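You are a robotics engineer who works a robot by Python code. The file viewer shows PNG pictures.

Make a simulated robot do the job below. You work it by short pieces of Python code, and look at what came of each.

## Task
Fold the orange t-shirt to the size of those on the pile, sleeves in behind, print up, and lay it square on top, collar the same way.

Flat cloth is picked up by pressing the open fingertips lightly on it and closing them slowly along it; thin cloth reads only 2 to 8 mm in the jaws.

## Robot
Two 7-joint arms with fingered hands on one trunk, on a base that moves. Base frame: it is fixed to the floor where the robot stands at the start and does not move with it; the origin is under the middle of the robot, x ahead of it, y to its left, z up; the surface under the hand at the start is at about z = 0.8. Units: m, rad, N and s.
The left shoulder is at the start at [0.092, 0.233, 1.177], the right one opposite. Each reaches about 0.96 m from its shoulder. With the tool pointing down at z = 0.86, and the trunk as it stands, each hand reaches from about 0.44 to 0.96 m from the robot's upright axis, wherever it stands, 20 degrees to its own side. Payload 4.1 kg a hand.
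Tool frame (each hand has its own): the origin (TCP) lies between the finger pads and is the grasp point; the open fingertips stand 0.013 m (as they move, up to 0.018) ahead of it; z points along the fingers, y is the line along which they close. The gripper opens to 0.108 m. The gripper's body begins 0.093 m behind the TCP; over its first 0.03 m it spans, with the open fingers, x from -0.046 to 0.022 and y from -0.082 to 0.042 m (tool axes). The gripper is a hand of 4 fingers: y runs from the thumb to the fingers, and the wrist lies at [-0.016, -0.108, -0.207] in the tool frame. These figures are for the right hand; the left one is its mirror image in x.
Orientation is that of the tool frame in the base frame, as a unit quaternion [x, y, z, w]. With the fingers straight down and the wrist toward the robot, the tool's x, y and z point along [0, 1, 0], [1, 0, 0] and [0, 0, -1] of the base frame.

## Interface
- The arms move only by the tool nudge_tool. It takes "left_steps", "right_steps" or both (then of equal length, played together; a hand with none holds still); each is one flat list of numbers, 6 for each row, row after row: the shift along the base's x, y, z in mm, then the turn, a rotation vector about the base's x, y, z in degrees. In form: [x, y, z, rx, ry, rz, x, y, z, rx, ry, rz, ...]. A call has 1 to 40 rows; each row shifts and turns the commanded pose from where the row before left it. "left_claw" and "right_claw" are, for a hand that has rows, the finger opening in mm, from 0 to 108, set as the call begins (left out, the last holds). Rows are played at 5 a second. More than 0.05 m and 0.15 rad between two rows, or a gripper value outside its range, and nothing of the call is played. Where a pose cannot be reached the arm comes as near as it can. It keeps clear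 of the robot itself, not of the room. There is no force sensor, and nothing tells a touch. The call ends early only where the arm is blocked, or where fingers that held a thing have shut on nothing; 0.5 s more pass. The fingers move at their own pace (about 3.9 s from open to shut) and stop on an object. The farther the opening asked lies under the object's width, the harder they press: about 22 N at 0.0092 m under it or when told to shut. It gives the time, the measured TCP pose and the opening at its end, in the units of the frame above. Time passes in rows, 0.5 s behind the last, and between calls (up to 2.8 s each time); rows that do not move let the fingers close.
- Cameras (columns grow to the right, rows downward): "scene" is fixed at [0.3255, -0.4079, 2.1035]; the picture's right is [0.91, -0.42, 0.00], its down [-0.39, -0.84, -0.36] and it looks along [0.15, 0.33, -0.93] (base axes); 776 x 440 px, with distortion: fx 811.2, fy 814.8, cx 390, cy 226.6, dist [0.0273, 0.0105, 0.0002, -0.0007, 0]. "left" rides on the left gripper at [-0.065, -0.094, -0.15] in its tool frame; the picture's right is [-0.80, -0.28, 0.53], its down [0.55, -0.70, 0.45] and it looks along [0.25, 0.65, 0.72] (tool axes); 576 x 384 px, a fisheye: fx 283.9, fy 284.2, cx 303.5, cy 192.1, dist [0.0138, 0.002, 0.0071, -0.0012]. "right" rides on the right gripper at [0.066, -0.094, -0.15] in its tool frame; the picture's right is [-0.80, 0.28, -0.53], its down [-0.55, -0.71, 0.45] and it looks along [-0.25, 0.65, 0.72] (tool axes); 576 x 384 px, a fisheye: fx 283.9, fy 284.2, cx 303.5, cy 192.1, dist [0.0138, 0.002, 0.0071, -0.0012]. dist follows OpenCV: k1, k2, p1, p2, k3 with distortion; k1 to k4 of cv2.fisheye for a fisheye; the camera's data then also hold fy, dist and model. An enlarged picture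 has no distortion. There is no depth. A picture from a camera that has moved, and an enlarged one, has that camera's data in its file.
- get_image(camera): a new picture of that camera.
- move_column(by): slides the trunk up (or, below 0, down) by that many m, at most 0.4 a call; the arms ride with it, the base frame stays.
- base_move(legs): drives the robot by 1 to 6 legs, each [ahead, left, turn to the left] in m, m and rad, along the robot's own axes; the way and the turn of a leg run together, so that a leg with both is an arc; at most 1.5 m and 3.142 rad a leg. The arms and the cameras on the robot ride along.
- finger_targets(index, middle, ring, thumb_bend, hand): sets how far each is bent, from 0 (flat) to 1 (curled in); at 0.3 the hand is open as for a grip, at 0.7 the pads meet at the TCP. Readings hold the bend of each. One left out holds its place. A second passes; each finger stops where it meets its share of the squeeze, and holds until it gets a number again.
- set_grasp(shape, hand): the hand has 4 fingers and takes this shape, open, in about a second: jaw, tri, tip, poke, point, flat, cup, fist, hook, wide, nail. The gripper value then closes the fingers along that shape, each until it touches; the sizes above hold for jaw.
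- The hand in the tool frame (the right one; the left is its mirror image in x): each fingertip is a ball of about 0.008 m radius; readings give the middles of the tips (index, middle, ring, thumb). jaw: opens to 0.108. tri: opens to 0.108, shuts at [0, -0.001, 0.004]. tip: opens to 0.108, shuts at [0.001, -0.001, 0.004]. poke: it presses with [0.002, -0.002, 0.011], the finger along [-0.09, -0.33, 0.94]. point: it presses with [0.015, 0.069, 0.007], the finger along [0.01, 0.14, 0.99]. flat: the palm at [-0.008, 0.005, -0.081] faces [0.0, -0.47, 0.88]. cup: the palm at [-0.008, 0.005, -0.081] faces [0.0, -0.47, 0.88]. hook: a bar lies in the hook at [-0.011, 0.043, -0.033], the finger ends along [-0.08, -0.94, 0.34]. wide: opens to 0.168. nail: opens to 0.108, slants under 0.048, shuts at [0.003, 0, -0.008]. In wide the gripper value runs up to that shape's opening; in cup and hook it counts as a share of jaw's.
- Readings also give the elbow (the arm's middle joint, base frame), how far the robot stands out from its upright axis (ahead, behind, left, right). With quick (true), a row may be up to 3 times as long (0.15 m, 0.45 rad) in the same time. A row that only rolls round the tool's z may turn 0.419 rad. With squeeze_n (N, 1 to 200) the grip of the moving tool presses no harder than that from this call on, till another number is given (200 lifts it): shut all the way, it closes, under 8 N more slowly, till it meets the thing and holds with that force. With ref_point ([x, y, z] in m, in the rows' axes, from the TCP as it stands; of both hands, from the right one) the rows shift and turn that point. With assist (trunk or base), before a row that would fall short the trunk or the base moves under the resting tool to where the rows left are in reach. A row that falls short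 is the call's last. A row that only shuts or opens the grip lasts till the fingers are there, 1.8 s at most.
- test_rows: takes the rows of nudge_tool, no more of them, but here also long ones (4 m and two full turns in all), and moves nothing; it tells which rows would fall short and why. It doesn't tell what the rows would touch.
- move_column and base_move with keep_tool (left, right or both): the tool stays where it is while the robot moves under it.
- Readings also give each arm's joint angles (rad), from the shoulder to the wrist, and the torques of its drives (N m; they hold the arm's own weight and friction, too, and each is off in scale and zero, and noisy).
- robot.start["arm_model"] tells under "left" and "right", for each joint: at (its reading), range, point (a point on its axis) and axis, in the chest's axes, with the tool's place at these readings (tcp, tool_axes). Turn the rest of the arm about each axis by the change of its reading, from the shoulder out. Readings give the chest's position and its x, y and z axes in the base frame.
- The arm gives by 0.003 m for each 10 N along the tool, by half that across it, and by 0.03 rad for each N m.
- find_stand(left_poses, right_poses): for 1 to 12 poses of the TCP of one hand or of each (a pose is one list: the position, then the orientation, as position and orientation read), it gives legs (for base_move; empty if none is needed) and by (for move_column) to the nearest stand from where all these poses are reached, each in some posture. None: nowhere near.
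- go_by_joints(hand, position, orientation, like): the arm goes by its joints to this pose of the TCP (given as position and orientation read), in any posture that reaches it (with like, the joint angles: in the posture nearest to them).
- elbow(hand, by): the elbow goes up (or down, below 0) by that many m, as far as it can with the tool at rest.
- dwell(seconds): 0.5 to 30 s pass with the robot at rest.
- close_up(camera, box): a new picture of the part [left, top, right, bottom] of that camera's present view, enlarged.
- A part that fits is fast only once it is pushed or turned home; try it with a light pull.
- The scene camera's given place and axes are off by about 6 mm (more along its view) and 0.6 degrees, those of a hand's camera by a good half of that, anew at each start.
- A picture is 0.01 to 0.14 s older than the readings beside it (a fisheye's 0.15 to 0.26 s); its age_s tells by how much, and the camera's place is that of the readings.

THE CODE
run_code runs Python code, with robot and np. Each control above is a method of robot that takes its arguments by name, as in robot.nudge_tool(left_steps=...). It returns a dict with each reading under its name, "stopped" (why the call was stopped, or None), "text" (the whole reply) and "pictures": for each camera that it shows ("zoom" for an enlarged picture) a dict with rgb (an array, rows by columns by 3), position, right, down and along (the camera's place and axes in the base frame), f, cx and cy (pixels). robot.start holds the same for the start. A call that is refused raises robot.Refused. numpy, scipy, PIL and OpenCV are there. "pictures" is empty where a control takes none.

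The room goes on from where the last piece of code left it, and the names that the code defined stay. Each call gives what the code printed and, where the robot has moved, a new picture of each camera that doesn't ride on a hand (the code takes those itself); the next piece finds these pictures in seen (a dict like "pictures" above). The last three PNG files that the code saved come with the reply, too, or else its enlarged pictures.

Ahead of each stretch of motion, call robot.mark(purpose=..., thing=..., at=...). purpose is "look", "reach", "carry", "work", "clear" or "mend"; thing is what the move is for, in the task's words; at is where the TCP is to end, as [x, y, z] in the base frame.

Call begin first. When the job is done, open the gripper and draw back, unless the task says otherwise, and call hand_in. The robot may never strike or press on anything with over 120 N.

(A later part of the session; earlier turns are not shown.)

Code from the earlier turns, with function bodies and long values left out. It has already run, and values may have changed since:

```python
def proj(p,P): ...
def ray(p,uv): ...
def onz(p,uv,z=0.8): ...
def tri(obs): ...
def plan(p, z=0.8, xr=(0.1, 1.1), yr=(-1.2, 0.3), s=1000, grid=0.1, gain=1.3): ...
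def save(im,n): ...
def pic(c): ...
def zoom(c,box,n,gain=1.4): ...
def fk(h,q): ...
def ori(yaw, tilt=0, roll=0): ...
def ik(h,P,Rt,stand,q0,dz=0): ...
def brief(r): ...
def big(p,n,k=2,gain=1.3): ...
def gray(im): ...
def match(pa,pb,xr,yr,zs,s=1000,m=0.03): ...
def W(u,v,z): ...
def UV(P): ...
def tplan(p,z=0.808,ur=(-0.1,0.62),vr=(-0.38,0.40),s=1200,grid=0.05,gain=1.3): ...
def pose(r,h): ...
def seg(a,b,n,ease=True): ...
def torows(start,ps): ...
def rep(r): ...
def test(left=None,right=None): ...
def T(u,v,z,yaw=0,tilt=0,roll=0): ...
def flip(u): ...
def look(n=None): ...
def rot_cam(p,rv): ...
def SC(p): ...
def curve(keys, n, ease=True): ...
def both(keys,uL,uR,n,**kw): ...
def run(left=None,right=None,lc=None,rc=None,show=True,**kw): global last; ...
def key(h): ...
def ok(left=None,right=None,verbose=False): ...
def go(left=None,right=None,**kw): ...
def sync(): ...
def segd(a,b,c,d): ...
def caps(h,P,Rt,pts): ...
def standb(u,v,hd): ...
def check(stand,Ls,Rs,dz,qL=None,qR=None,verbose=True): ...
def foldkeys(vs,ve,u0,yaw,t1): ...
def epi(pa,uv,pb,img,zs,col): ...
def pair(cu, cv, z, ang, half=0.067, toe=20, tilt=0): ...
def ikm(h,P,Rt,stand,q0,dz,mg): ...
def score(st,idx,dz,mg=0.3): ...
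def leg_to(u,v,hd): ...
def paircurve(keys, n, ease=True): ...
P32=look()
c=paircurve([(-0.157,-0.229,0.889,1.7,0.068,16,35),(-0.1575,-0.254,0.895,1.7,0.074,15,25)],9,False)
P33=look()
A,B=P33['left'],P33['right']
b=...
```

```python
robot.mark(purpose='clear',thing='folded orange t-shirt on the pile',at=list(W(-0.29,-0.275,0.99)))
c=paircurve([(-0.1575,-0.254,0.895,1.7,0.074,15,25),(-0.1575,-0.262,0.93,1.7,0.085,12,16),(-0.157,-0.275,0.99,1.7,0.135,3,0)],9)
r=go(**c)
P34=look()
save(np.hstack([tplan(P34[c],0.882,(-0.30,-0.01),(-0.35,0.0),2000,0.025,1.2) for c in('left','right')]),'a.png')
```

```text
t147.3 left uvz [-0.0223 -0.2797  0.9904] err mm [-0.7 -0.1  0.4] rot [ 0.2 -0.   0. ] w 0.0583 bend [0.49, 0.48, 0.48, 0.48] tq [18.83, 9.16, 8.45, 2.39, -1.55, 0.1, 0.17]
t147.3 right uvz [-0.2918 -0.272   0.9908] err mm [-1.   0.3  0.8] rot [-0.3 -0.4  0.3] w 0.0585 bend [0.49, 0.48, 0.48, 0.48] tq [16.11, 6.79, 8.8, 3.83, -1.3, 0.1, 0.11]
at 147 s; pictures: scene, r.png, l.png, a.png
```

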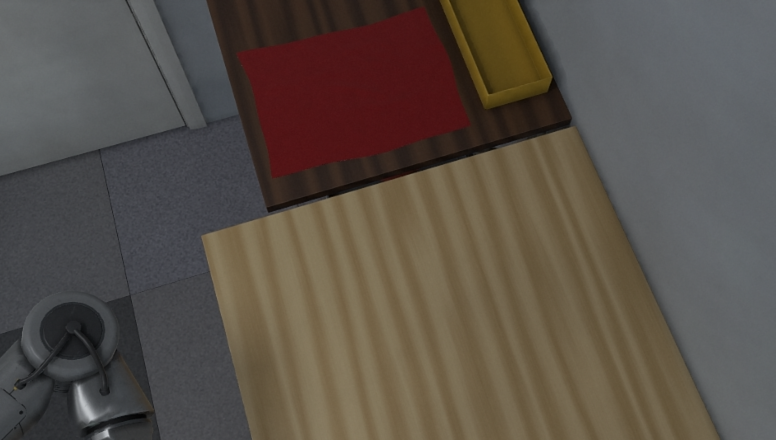

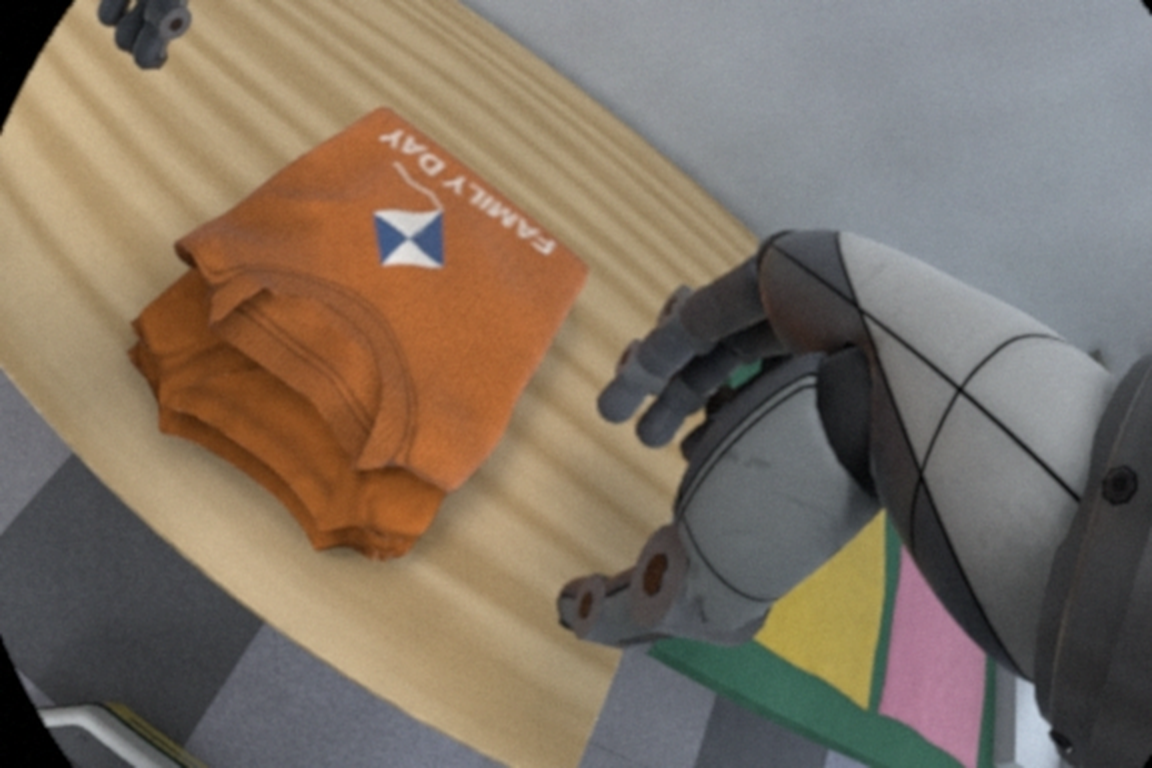

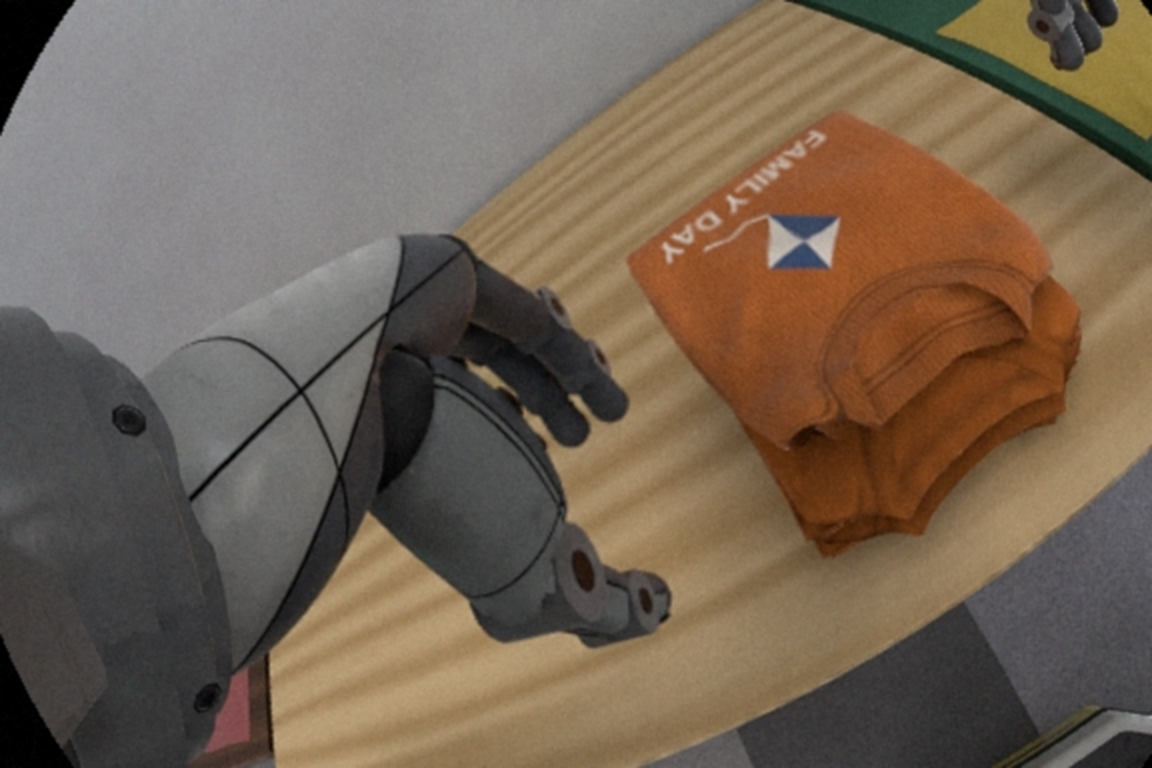

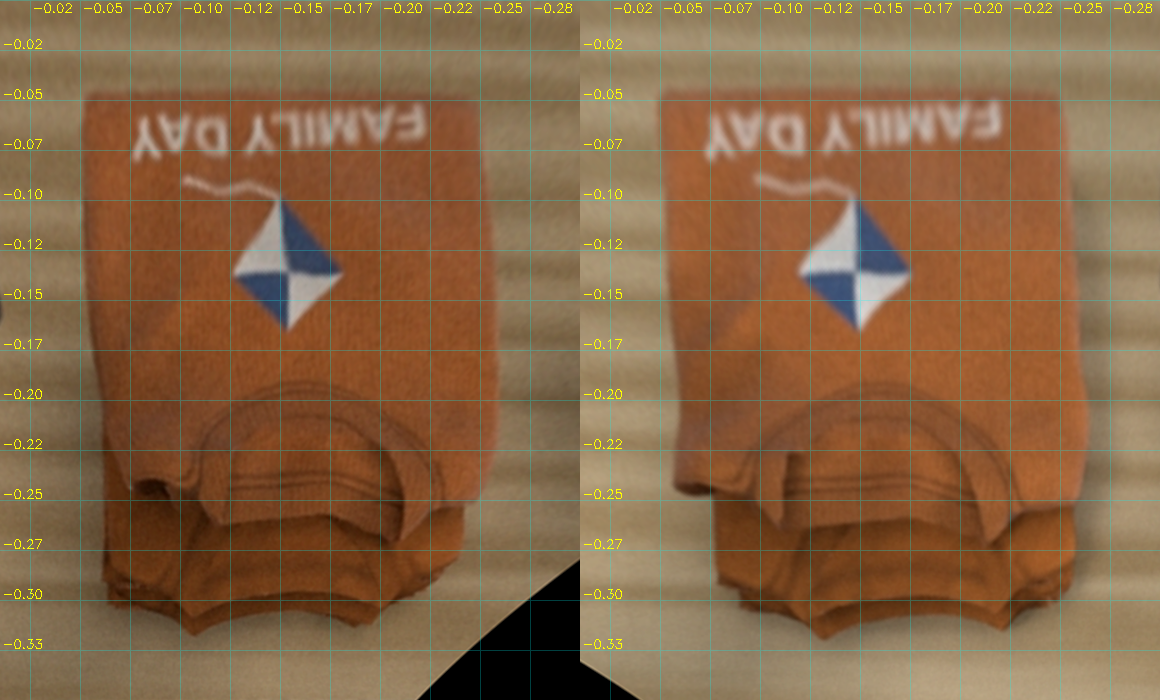

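```python
A,B=P34['left'],P34['right']
zl=zoom('left',[305,45,550,290],'z1.png',1.4); zr=zoom('right',[55,45,300,290],'z2.png',1.3)
pts={'far L':((314,131),(192,54)),'far R':((419,56),(294,133)),'kite c':((402,120),(204,119)),'kite bot':((384,108),(221,104)),'kite top':((415,134),(192,133)),'tip L':((440,213),(105,161)),'tip R':((515,167),(180,235)),'shoulder L':((393,224),(88,123)),'shoulder R':((526,136),(224,245)),'front neck':((430,145),(176,149)),'Y':((333,127),(192,68)),'F':((409,67),(276,123))}
for n,(a,b) in pts.items():
    X,e=tri([(A,a),(B,b)]); print(n,UV(X).round(3),e)
```

```text
far L [-0.053 -0.051  0.882] [array([-0.5, -0.7]), array([-0.6,  0.7])]
far R [-0.249 -0.045  0.878] [array([-0.7, -0.9]), array([-0.8,  0.9])]
kite c [-0.151 -0.146  0.893] [array([-0.1, -0. ]), array([-0.1,  0.1])]
kite bot [-0.148 -0.103  0.886] [array([-0.7, -0.9]), array([-0.7,  0.9])]
kite top [-0.153 -0.169  0.886] [array([-0.2, -0.2]), array([-0.2,  0.2])]
tip L [-0.117 -0.27   0.899] [array([-0.2, -0.2]), array([-0.2,  0.2])]
tip R [-0.215 -0.266  0.869] [array([-0.3, -0.3]), array([-0.3,  0.3])]
shoulder L [-0.076 -0.256  0.907] [array([-0.,  0.]), array([-0.,  0.])]
shoulder R [-0.259 -0.242  0.859] [array([-0.5, -0.7]), array([-0.6,  0.7])]
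front neck [-0.155 -0.199  0.891] [array([1.3, 1.7]), array([ 1.2, -1.7])]
Y [-0.079 -0.082  0.89 ] [array([0.4, 0.6]), array([ 0.4, -0.6])]
F [-0.219 -0.062  0.885] [array([-0.7, -0.9]), array([-0.8,  0.9])]
at 147 s; pictures: z1.png, z2.png
```

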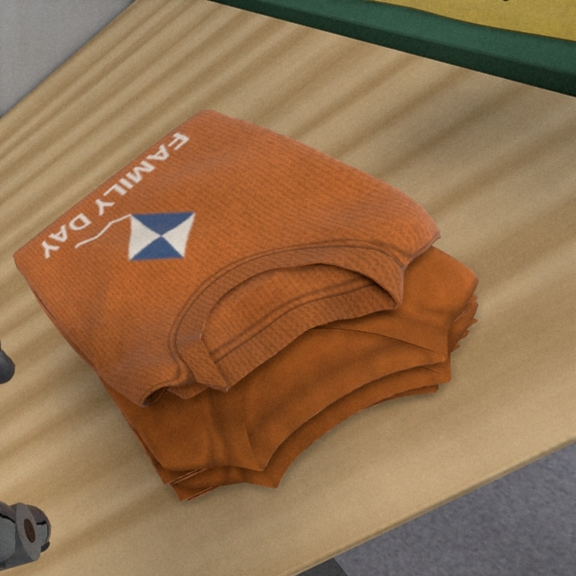

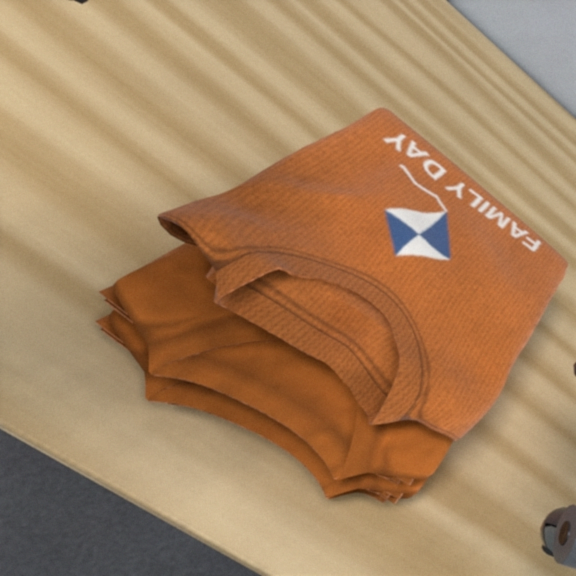

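```python
robot.mark(purpose='mend',thing='folded orange t-shirt, smooth it forward flush with the pile',at=list(W(-0.226,-0.27,0.88)))
c=paircurve([(-0.157,-0.275,0.99,1.7,0.135,3,0),(-0.158,-0.245,0.93,1.7,0.075,16,0),(-0.158,-0.241,0.90,1.7,0.068,18,0),(-0.158,-0.241,0.882,1.7,0.068,18,0)],12)
r=go(**c)
P35=look()
def kite(P):
    out={}
    for c in('left','right'):
        im=tplan(P[c],0.888,(-0.22,-0.09),(-0.23,-0.07),1000,0,1.0).astype(int)
        m=(im[...,2]>im[...,0]+10); rr,cc=np.nonzero(m)
        out[c]=(round(-0.09-cc.mean()/1000,4),round(-0.07-rr.mean()/1000,4),int(m.sum()))
    return out
print(kite(P34),kite(P35))
```

```text
t150.2 left uvz [-0.0901 -0.2438  0.8842] err mm [-0.8 -0.   2.2] rot [ 0.1 -0.1  0.1] w 0.058 bend [0.49, 0.48, 0.48, 0.48] tq [17.61, 6.89, 6.63, 2.5, -0.79, 0.11, 0.13]
t150.2 right uvz [-0.2259 -0.2399  0.8837] err mm [-0.9  0.2  1.7] rot [ 0.2 -0.1  0. ] w 0.0585 bend [0.49, 0.48, 0.48, 0.48] tq [14.98, 6.01, 8.08, 4.38, -0.86, 0.22, 0.14]
{'left': (np.float64(-0.1526), np.float64(-0.1394), 758), 'right': (np.float64(-0.1508), np.float64(-0.1393), 875)} {'left': (np.float64(-0.1541), np.float64(-0.1443), 854), 'right': (np.float64(-0.1486), np.float64(-0.1384), 1028)}
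at 151 s; pictures: scene, r.png, l.png
```

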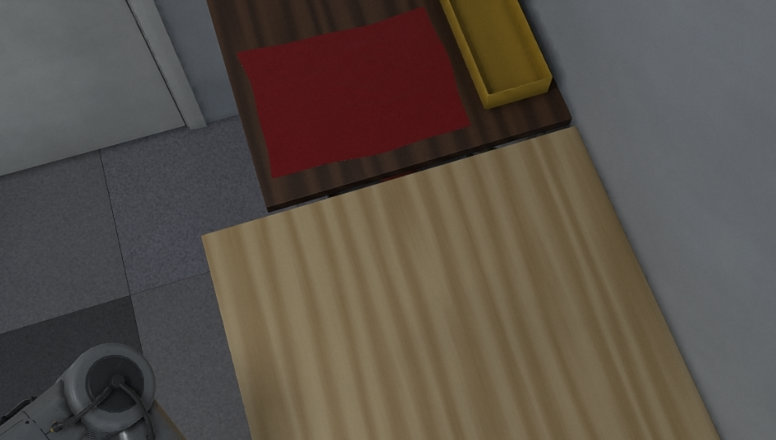

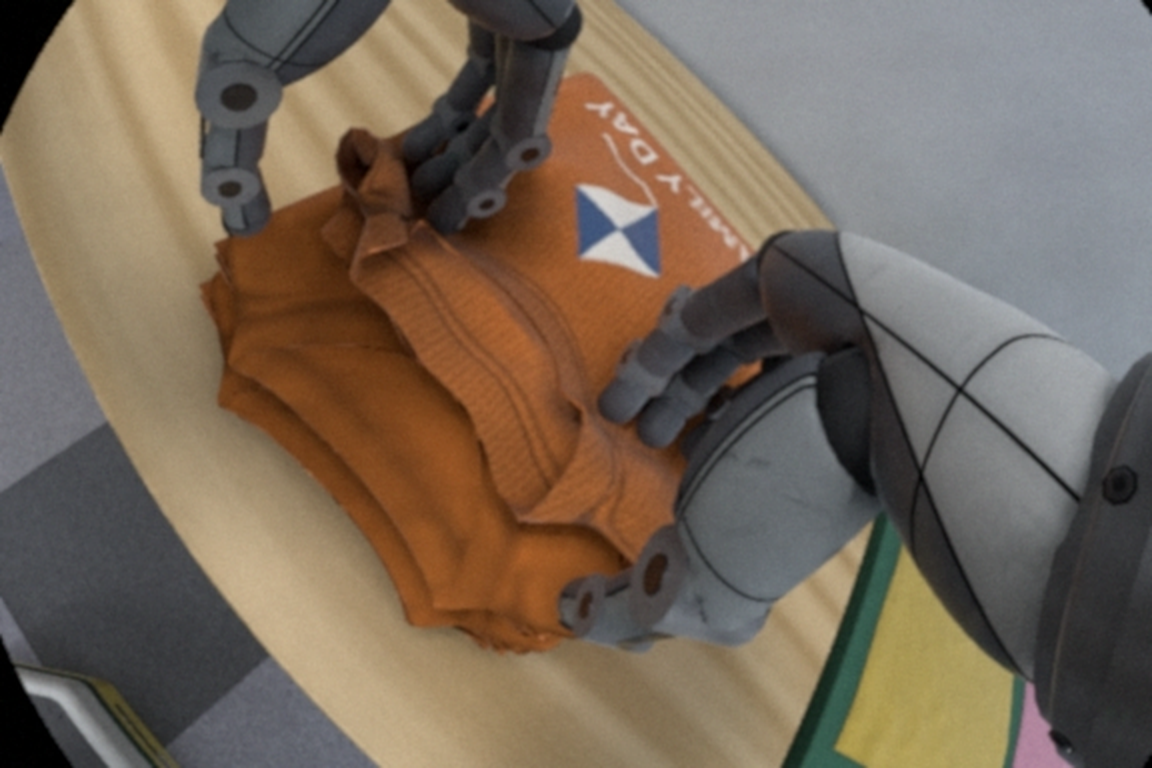

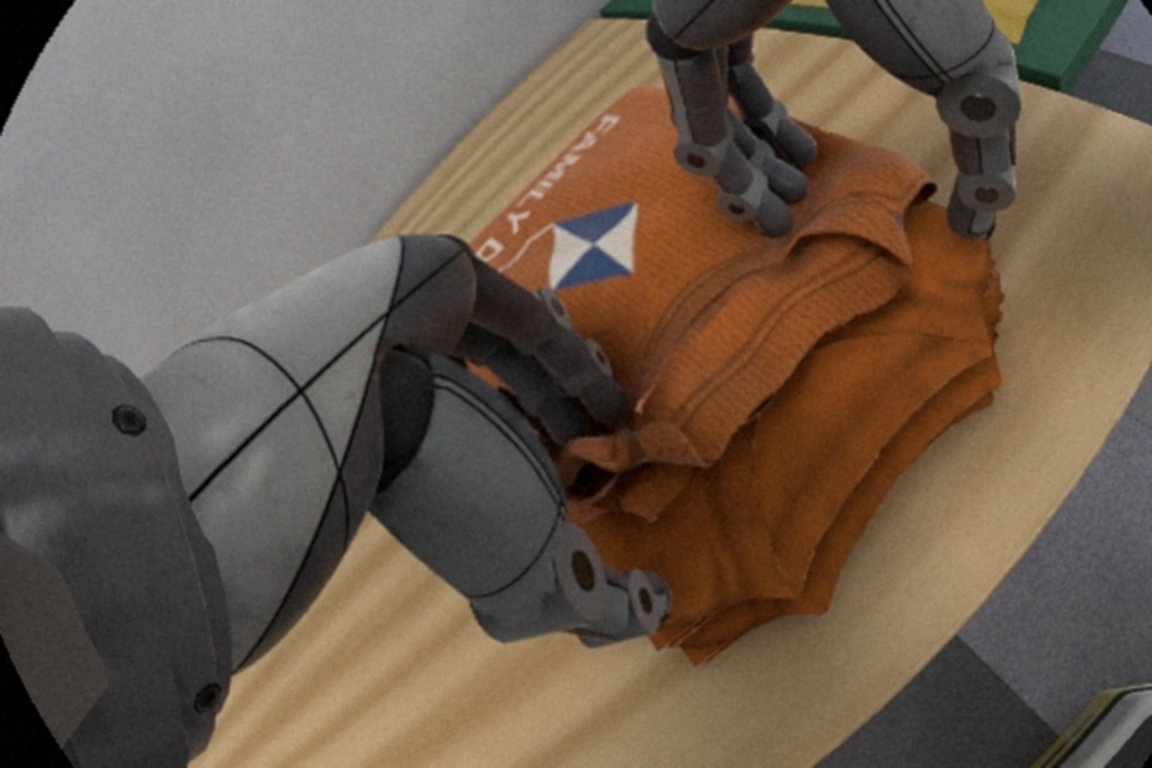

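```python
c=paircurve([(-0.158,-0.241,0.882,1.7,0.068,18,0),(-0.1584,-0.254,0.8818,1.7,0.068,18,0)],4,False)
r=go(**c)
P36=look(); print(kite(P36))
save(np.hstack([tplan(P[c],0.85,(-0.28,-0.03),(-0.35,-0.2),2000,0.025,1.5) for P in (P35,P36) for c in('right',)]),'a.png')
```

```text
t151.9 left uvz [-0.0905 -0.2562  0.8832] err mm [-0.2 -0.1  1.4] rot [ 0.1 -0.1  0.1] w 0.0592 bend [0.48, 0.48, 0.48, 0.48] tq [17.87, 6.32, 6.09, 3.4, -0.68, 0.09, -0.06]
t151.9 right uvz [-0.227  -0.2525  0.8828] err mm [-0.5 -0.5  1. ] rot [ 0.  -0.2  0. ] w 0.0592 bend [0.48, 0.48, 0.48, 0.48] tq [14.92, 5.12, 7.7, 4.24, -0.53, 0.0, 0.08]
{'left': (np.float64(-0.154), np.float64(-0.1538), 849), 'right': (np.float64(-0.1488), np.float64(-0.1482), 1060)}
at 152 s; pictures: scene, r.png, l.png, a.png
```

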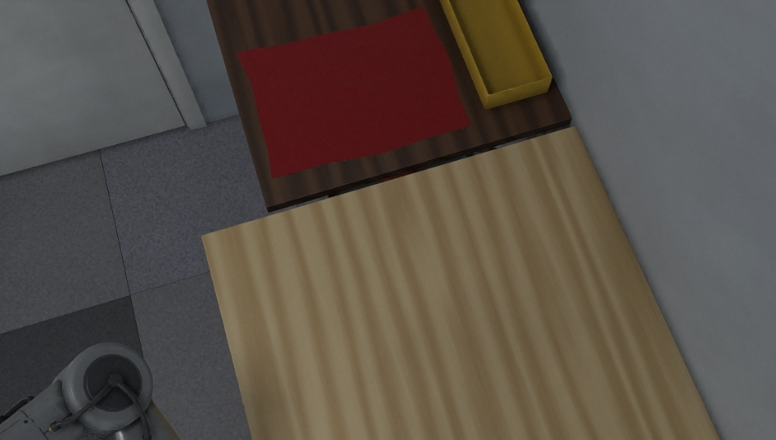

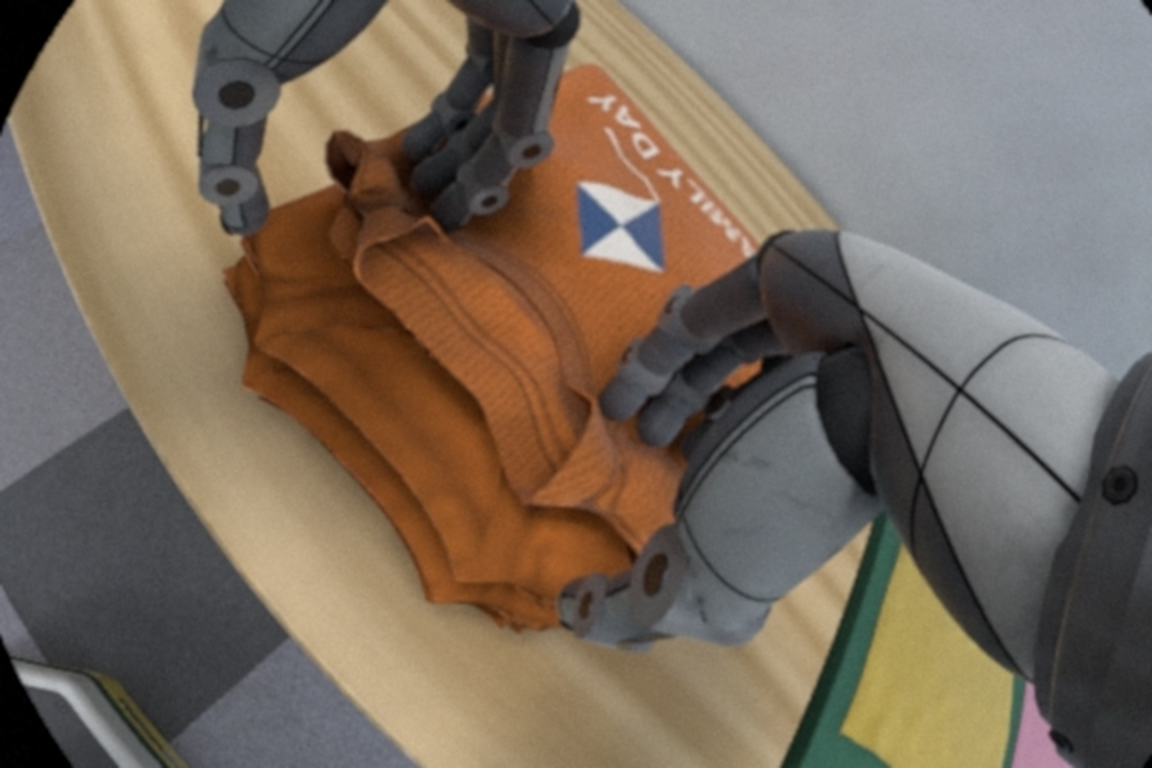

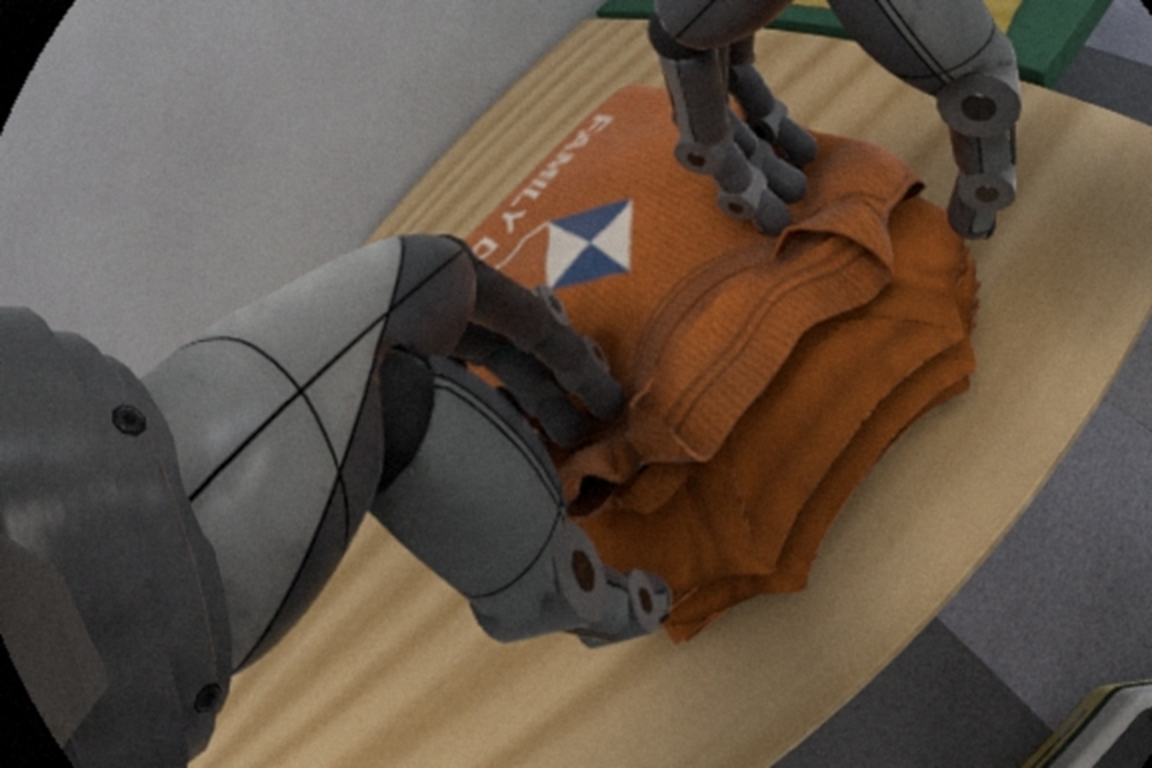

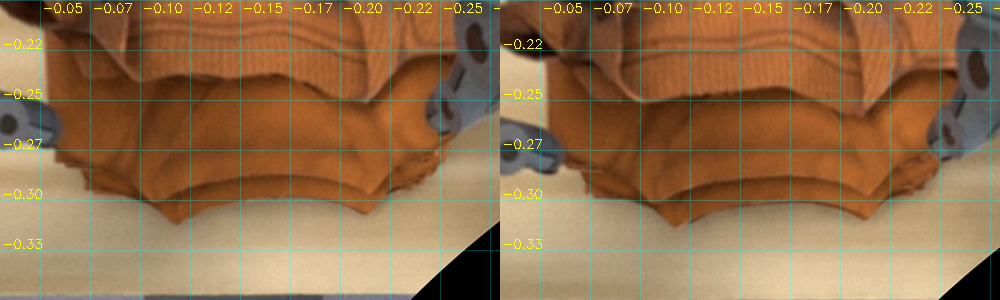

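```python
c=paircurve([(-0.1584,-0.254,0.8818,1.7,0.068,18,0),(-0.159,-0.273,0.8795,1.7,0.068,18,0)],6,False)
r=go(**c)
P37=look(); print(kite(P37))
save(np.hstack([tplan(P37[c],0.875,(-0.30,-0.01),(-0.35,0.0),2000,0.025,1.3) for c in('left','right')]),'a.png')
```

```text
t153.6 left uvz [-0.0916 -0.2746  0.8818] err mm [ 0.4 -0.6  2.3] rot [-0.  -0.4  0.2] w 0.058 bend [0.49, 0.49, 0.48, 0.48] tq [14.88, 6.03, 5.13, 3.72, 0.0, 0.02, -0.09]
t153.6 right uvz [-0.2266 -0.2713  0.8817] err mm [-0.3  0.4  2.2] rot [ 0.2 -0.5  0. ] w 0.0587 bend [0.48, 0.48, 0.48, 0.48] tq [11.75, 4.88, 6.0, 4.56, -0.11, -0.26, 0.13]
{'left': (np.float64(-0.1559), np.float64(-0.1714), 864), 'right': (np.float64(-0.1498), np.float64(-0.1645), 1067)}
at 154 s; pictures: scene, r.png, l.png, a.png
```

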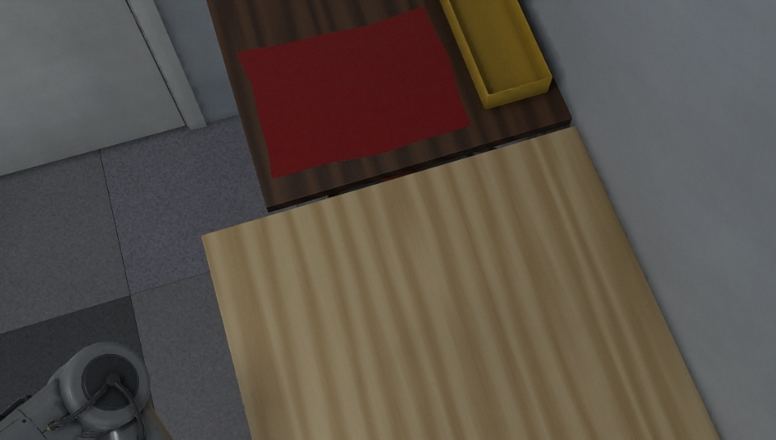

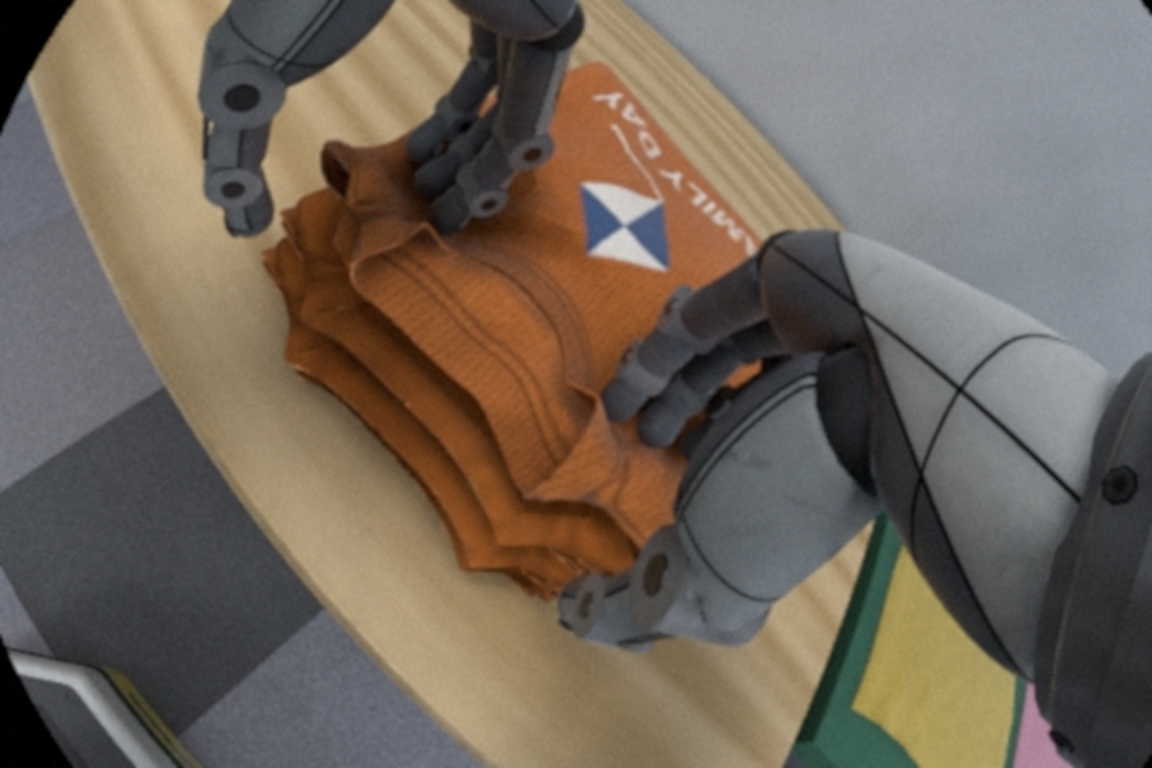

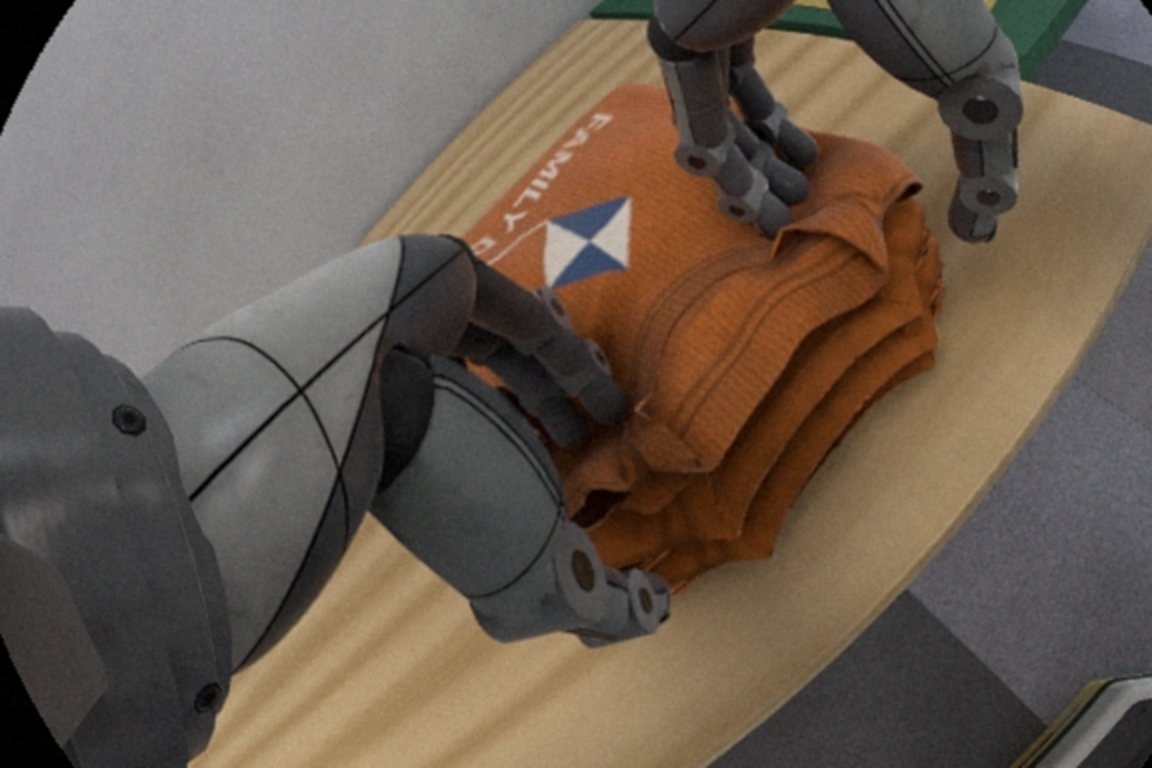

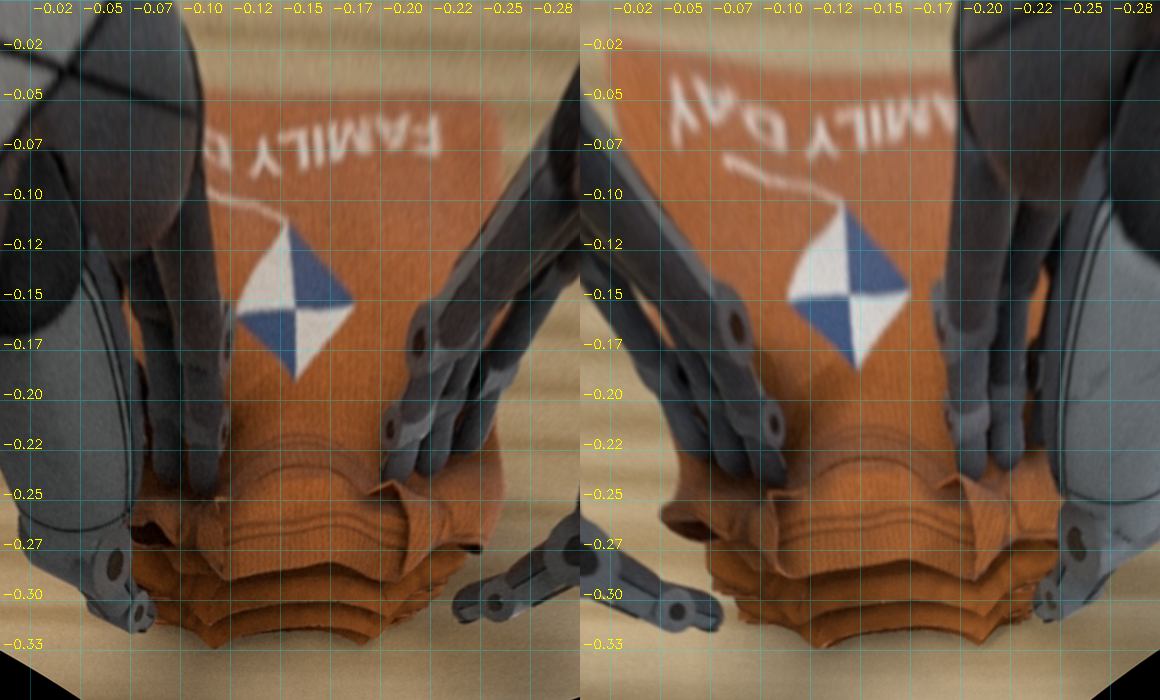

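```python
robot.mark(purpose='clear',thing='folded orange t-shirt on the pile',at=list(W(-0.30,-0.29,1.01)))
c=paircurve([(-0.159,-0.273,0.8795,1.7,0.068,18,0),(-0.159,-0.271,0.925,1.7,0.070,18,0),(-0.158,-0.28,0.97,1.7,0.105,10,0),(-0.157,-0.29,1.01,1.7,0.145,3,0)],11)
r=go(**c,lc=108,rc=108)
P38=look()
save(np.hstack([tplan(P38[c],0.882,(-0.30,-0.01),(-0.35,0.0),2000,0.025,1.2) for c in('left','right')]),'a.png')
```

```text
t156.4 left uvz [-0.0123 -0.2951  1.0111] err mm [-0.8 -0.2  1.1] rot [-0.2 -0.1 -0.2] w 0.1055 bend [0.31, 0.3, 0.3, 0.31] tq [17.48, 7.76, 7.27, 1.71, -1.32, -0.04, 0.12]
t156.4 right uvz [-0.302  -0.2864  1.0106] err mm [-0.7  0.   0.6] rot [-0.1 -0.1  0.3] w 0.1037 bend [0.31, 0.3, 0.3, 0.31] tq [15.9, 7.42, 8.89, 3.3, -1.15, 0.09, 0.14]
at 156 s; pictures: scene, r.png, l.png, a.png
```

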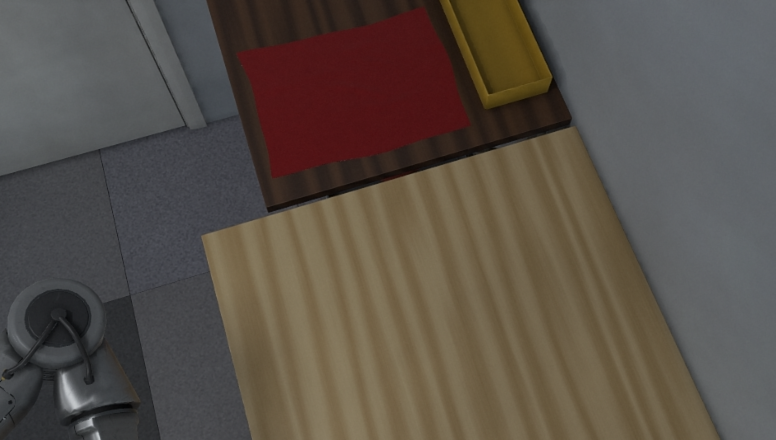

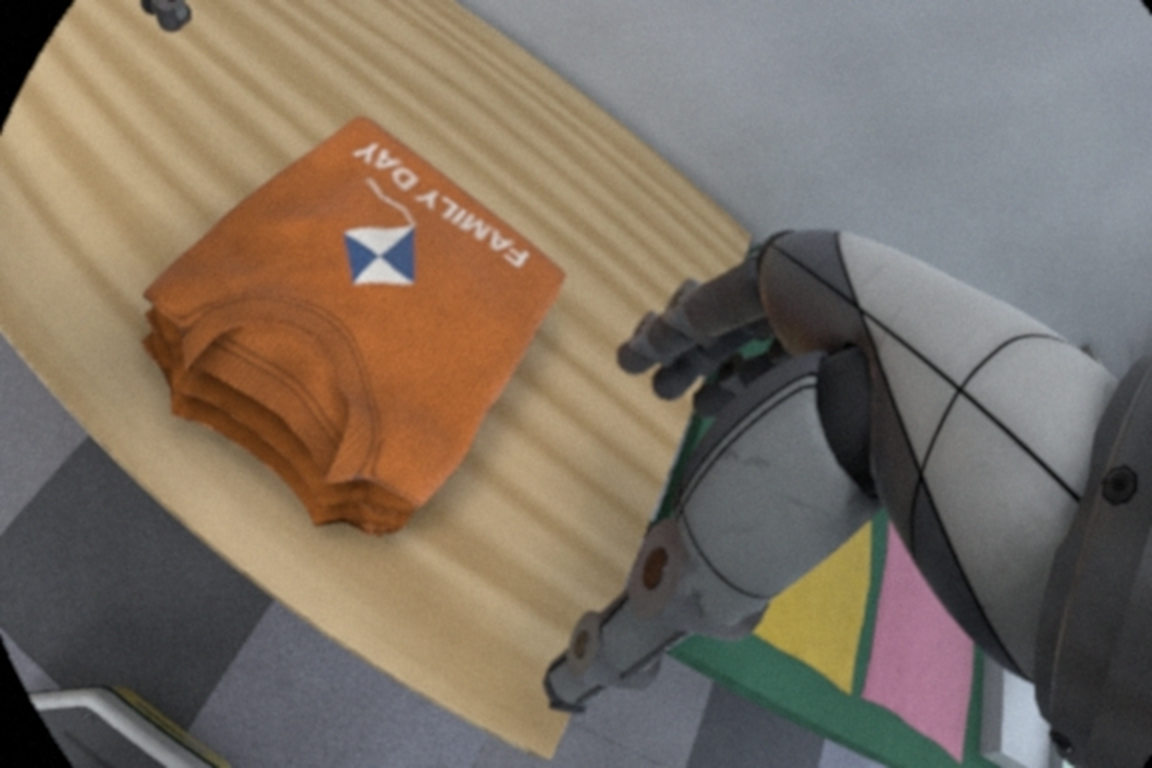

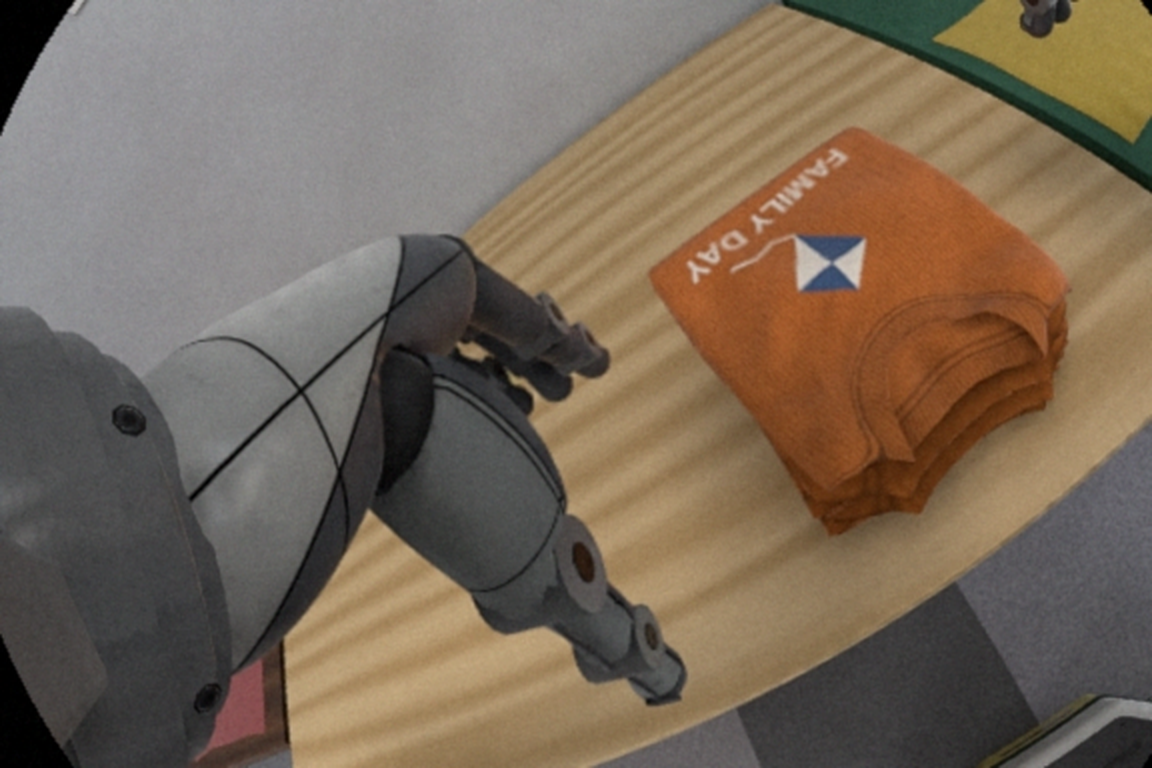

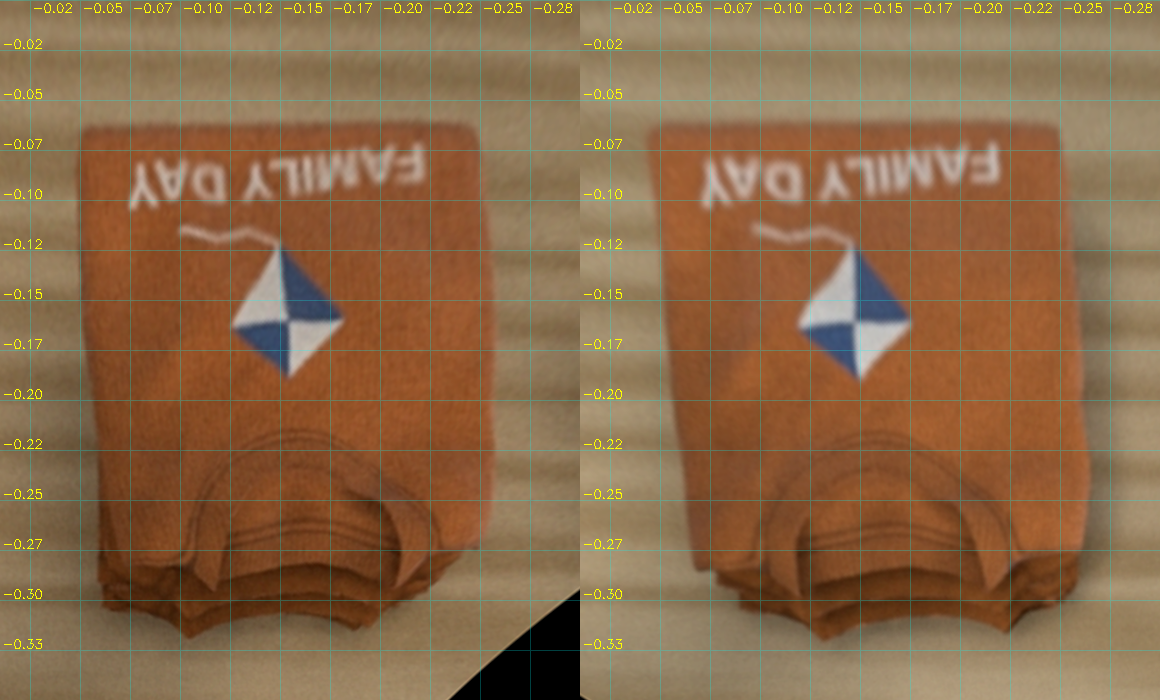

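```python
P39={c:pic(c) for c in('left','right')}; A,B=P39['left'],P39['right']
pts={'far L':((324,137),(180,58)),'far R':((427,63),(283,137)),'kite c':((416,131),(190,128)),'tip L':((457,230),(94,184)),'tip R':((523,178),(164,241)),'shoulder L':((409,248),(72,148)),'shoulder R':((535,144),(210,253)),'pile low tip L':((460,257),(86,206))}
for n,(a,b) in pts.items():
    X,e=tri([(A,a),(B,b)]); print(n,UV(X).round(3),e)
zl=zoom('left',[315,50,545,280],'z1.png',1.4); zr=zoom('right',[60,45,295,280],'z2.png',1.3)
print(kite(P38),kite(P39))
```

```text
far L [-0.051 -0.076  0.89 ] [array([-0.2, -0.2]), array([-0.2,  0.2])]
far R [-0.25  -0.062  0.879] [array([-0.3, -0.4]), array([-0.3,  0.4])]
kite c [-0.152 -0.169  0.892] [array([-0.1, -0.1]), array([-0.1,  0.1])]
tip L [-0.118 -0.294  0.877] [array([0.5, 0.7]), array([ 0.4, -0.6])]
tip R [-0.214 -0.29   0.868] [array([0.1, 0.1]), array([ 0., -0.])]
shoulder L [-0.066 -0.282  0.877] [array([0.8, 1.1]), array([ 0.8, -1. ])]
shoulder R [-0.262 -0.265  0.861] [array([0.3, 0.4]), array([ 0.3, -0.4])]
pile low tip L [-0.11  -0.307  0.828] [array([0.1, 0.1]), array([ 0.1, -0.1])]
{'left': (np.float64(-0.1528), np.float64(-0.1628), 795), 'right': (np.float64(-0.1506), np.float64(-0.163), 889)} {'left': (np.float64(-0.1528), np.float64(-0.1627), 802), 'right': (np.float64(-0.1506), np.float64(-0.163), 896)}
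at 156 s; pictures: z1.png, z2.png
```

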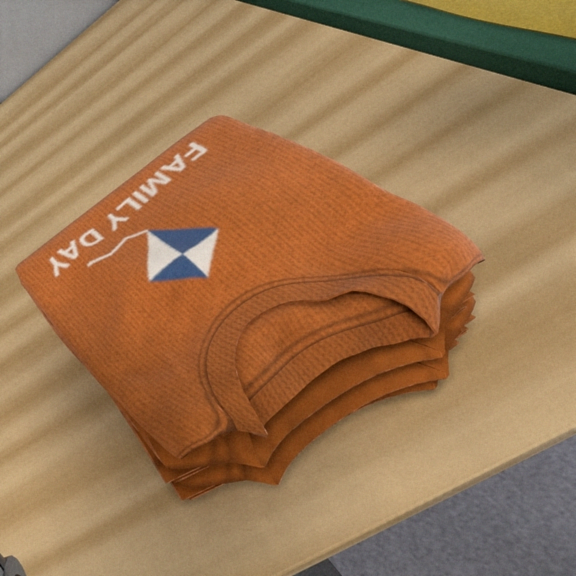

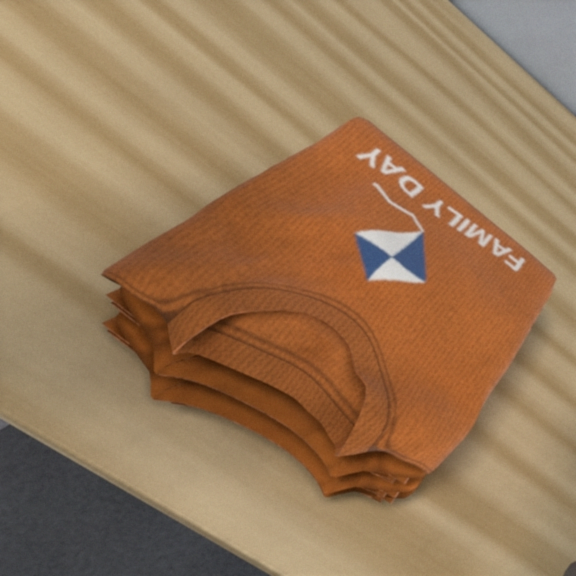

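Request:
hand_in()

```text
Handed in.
```

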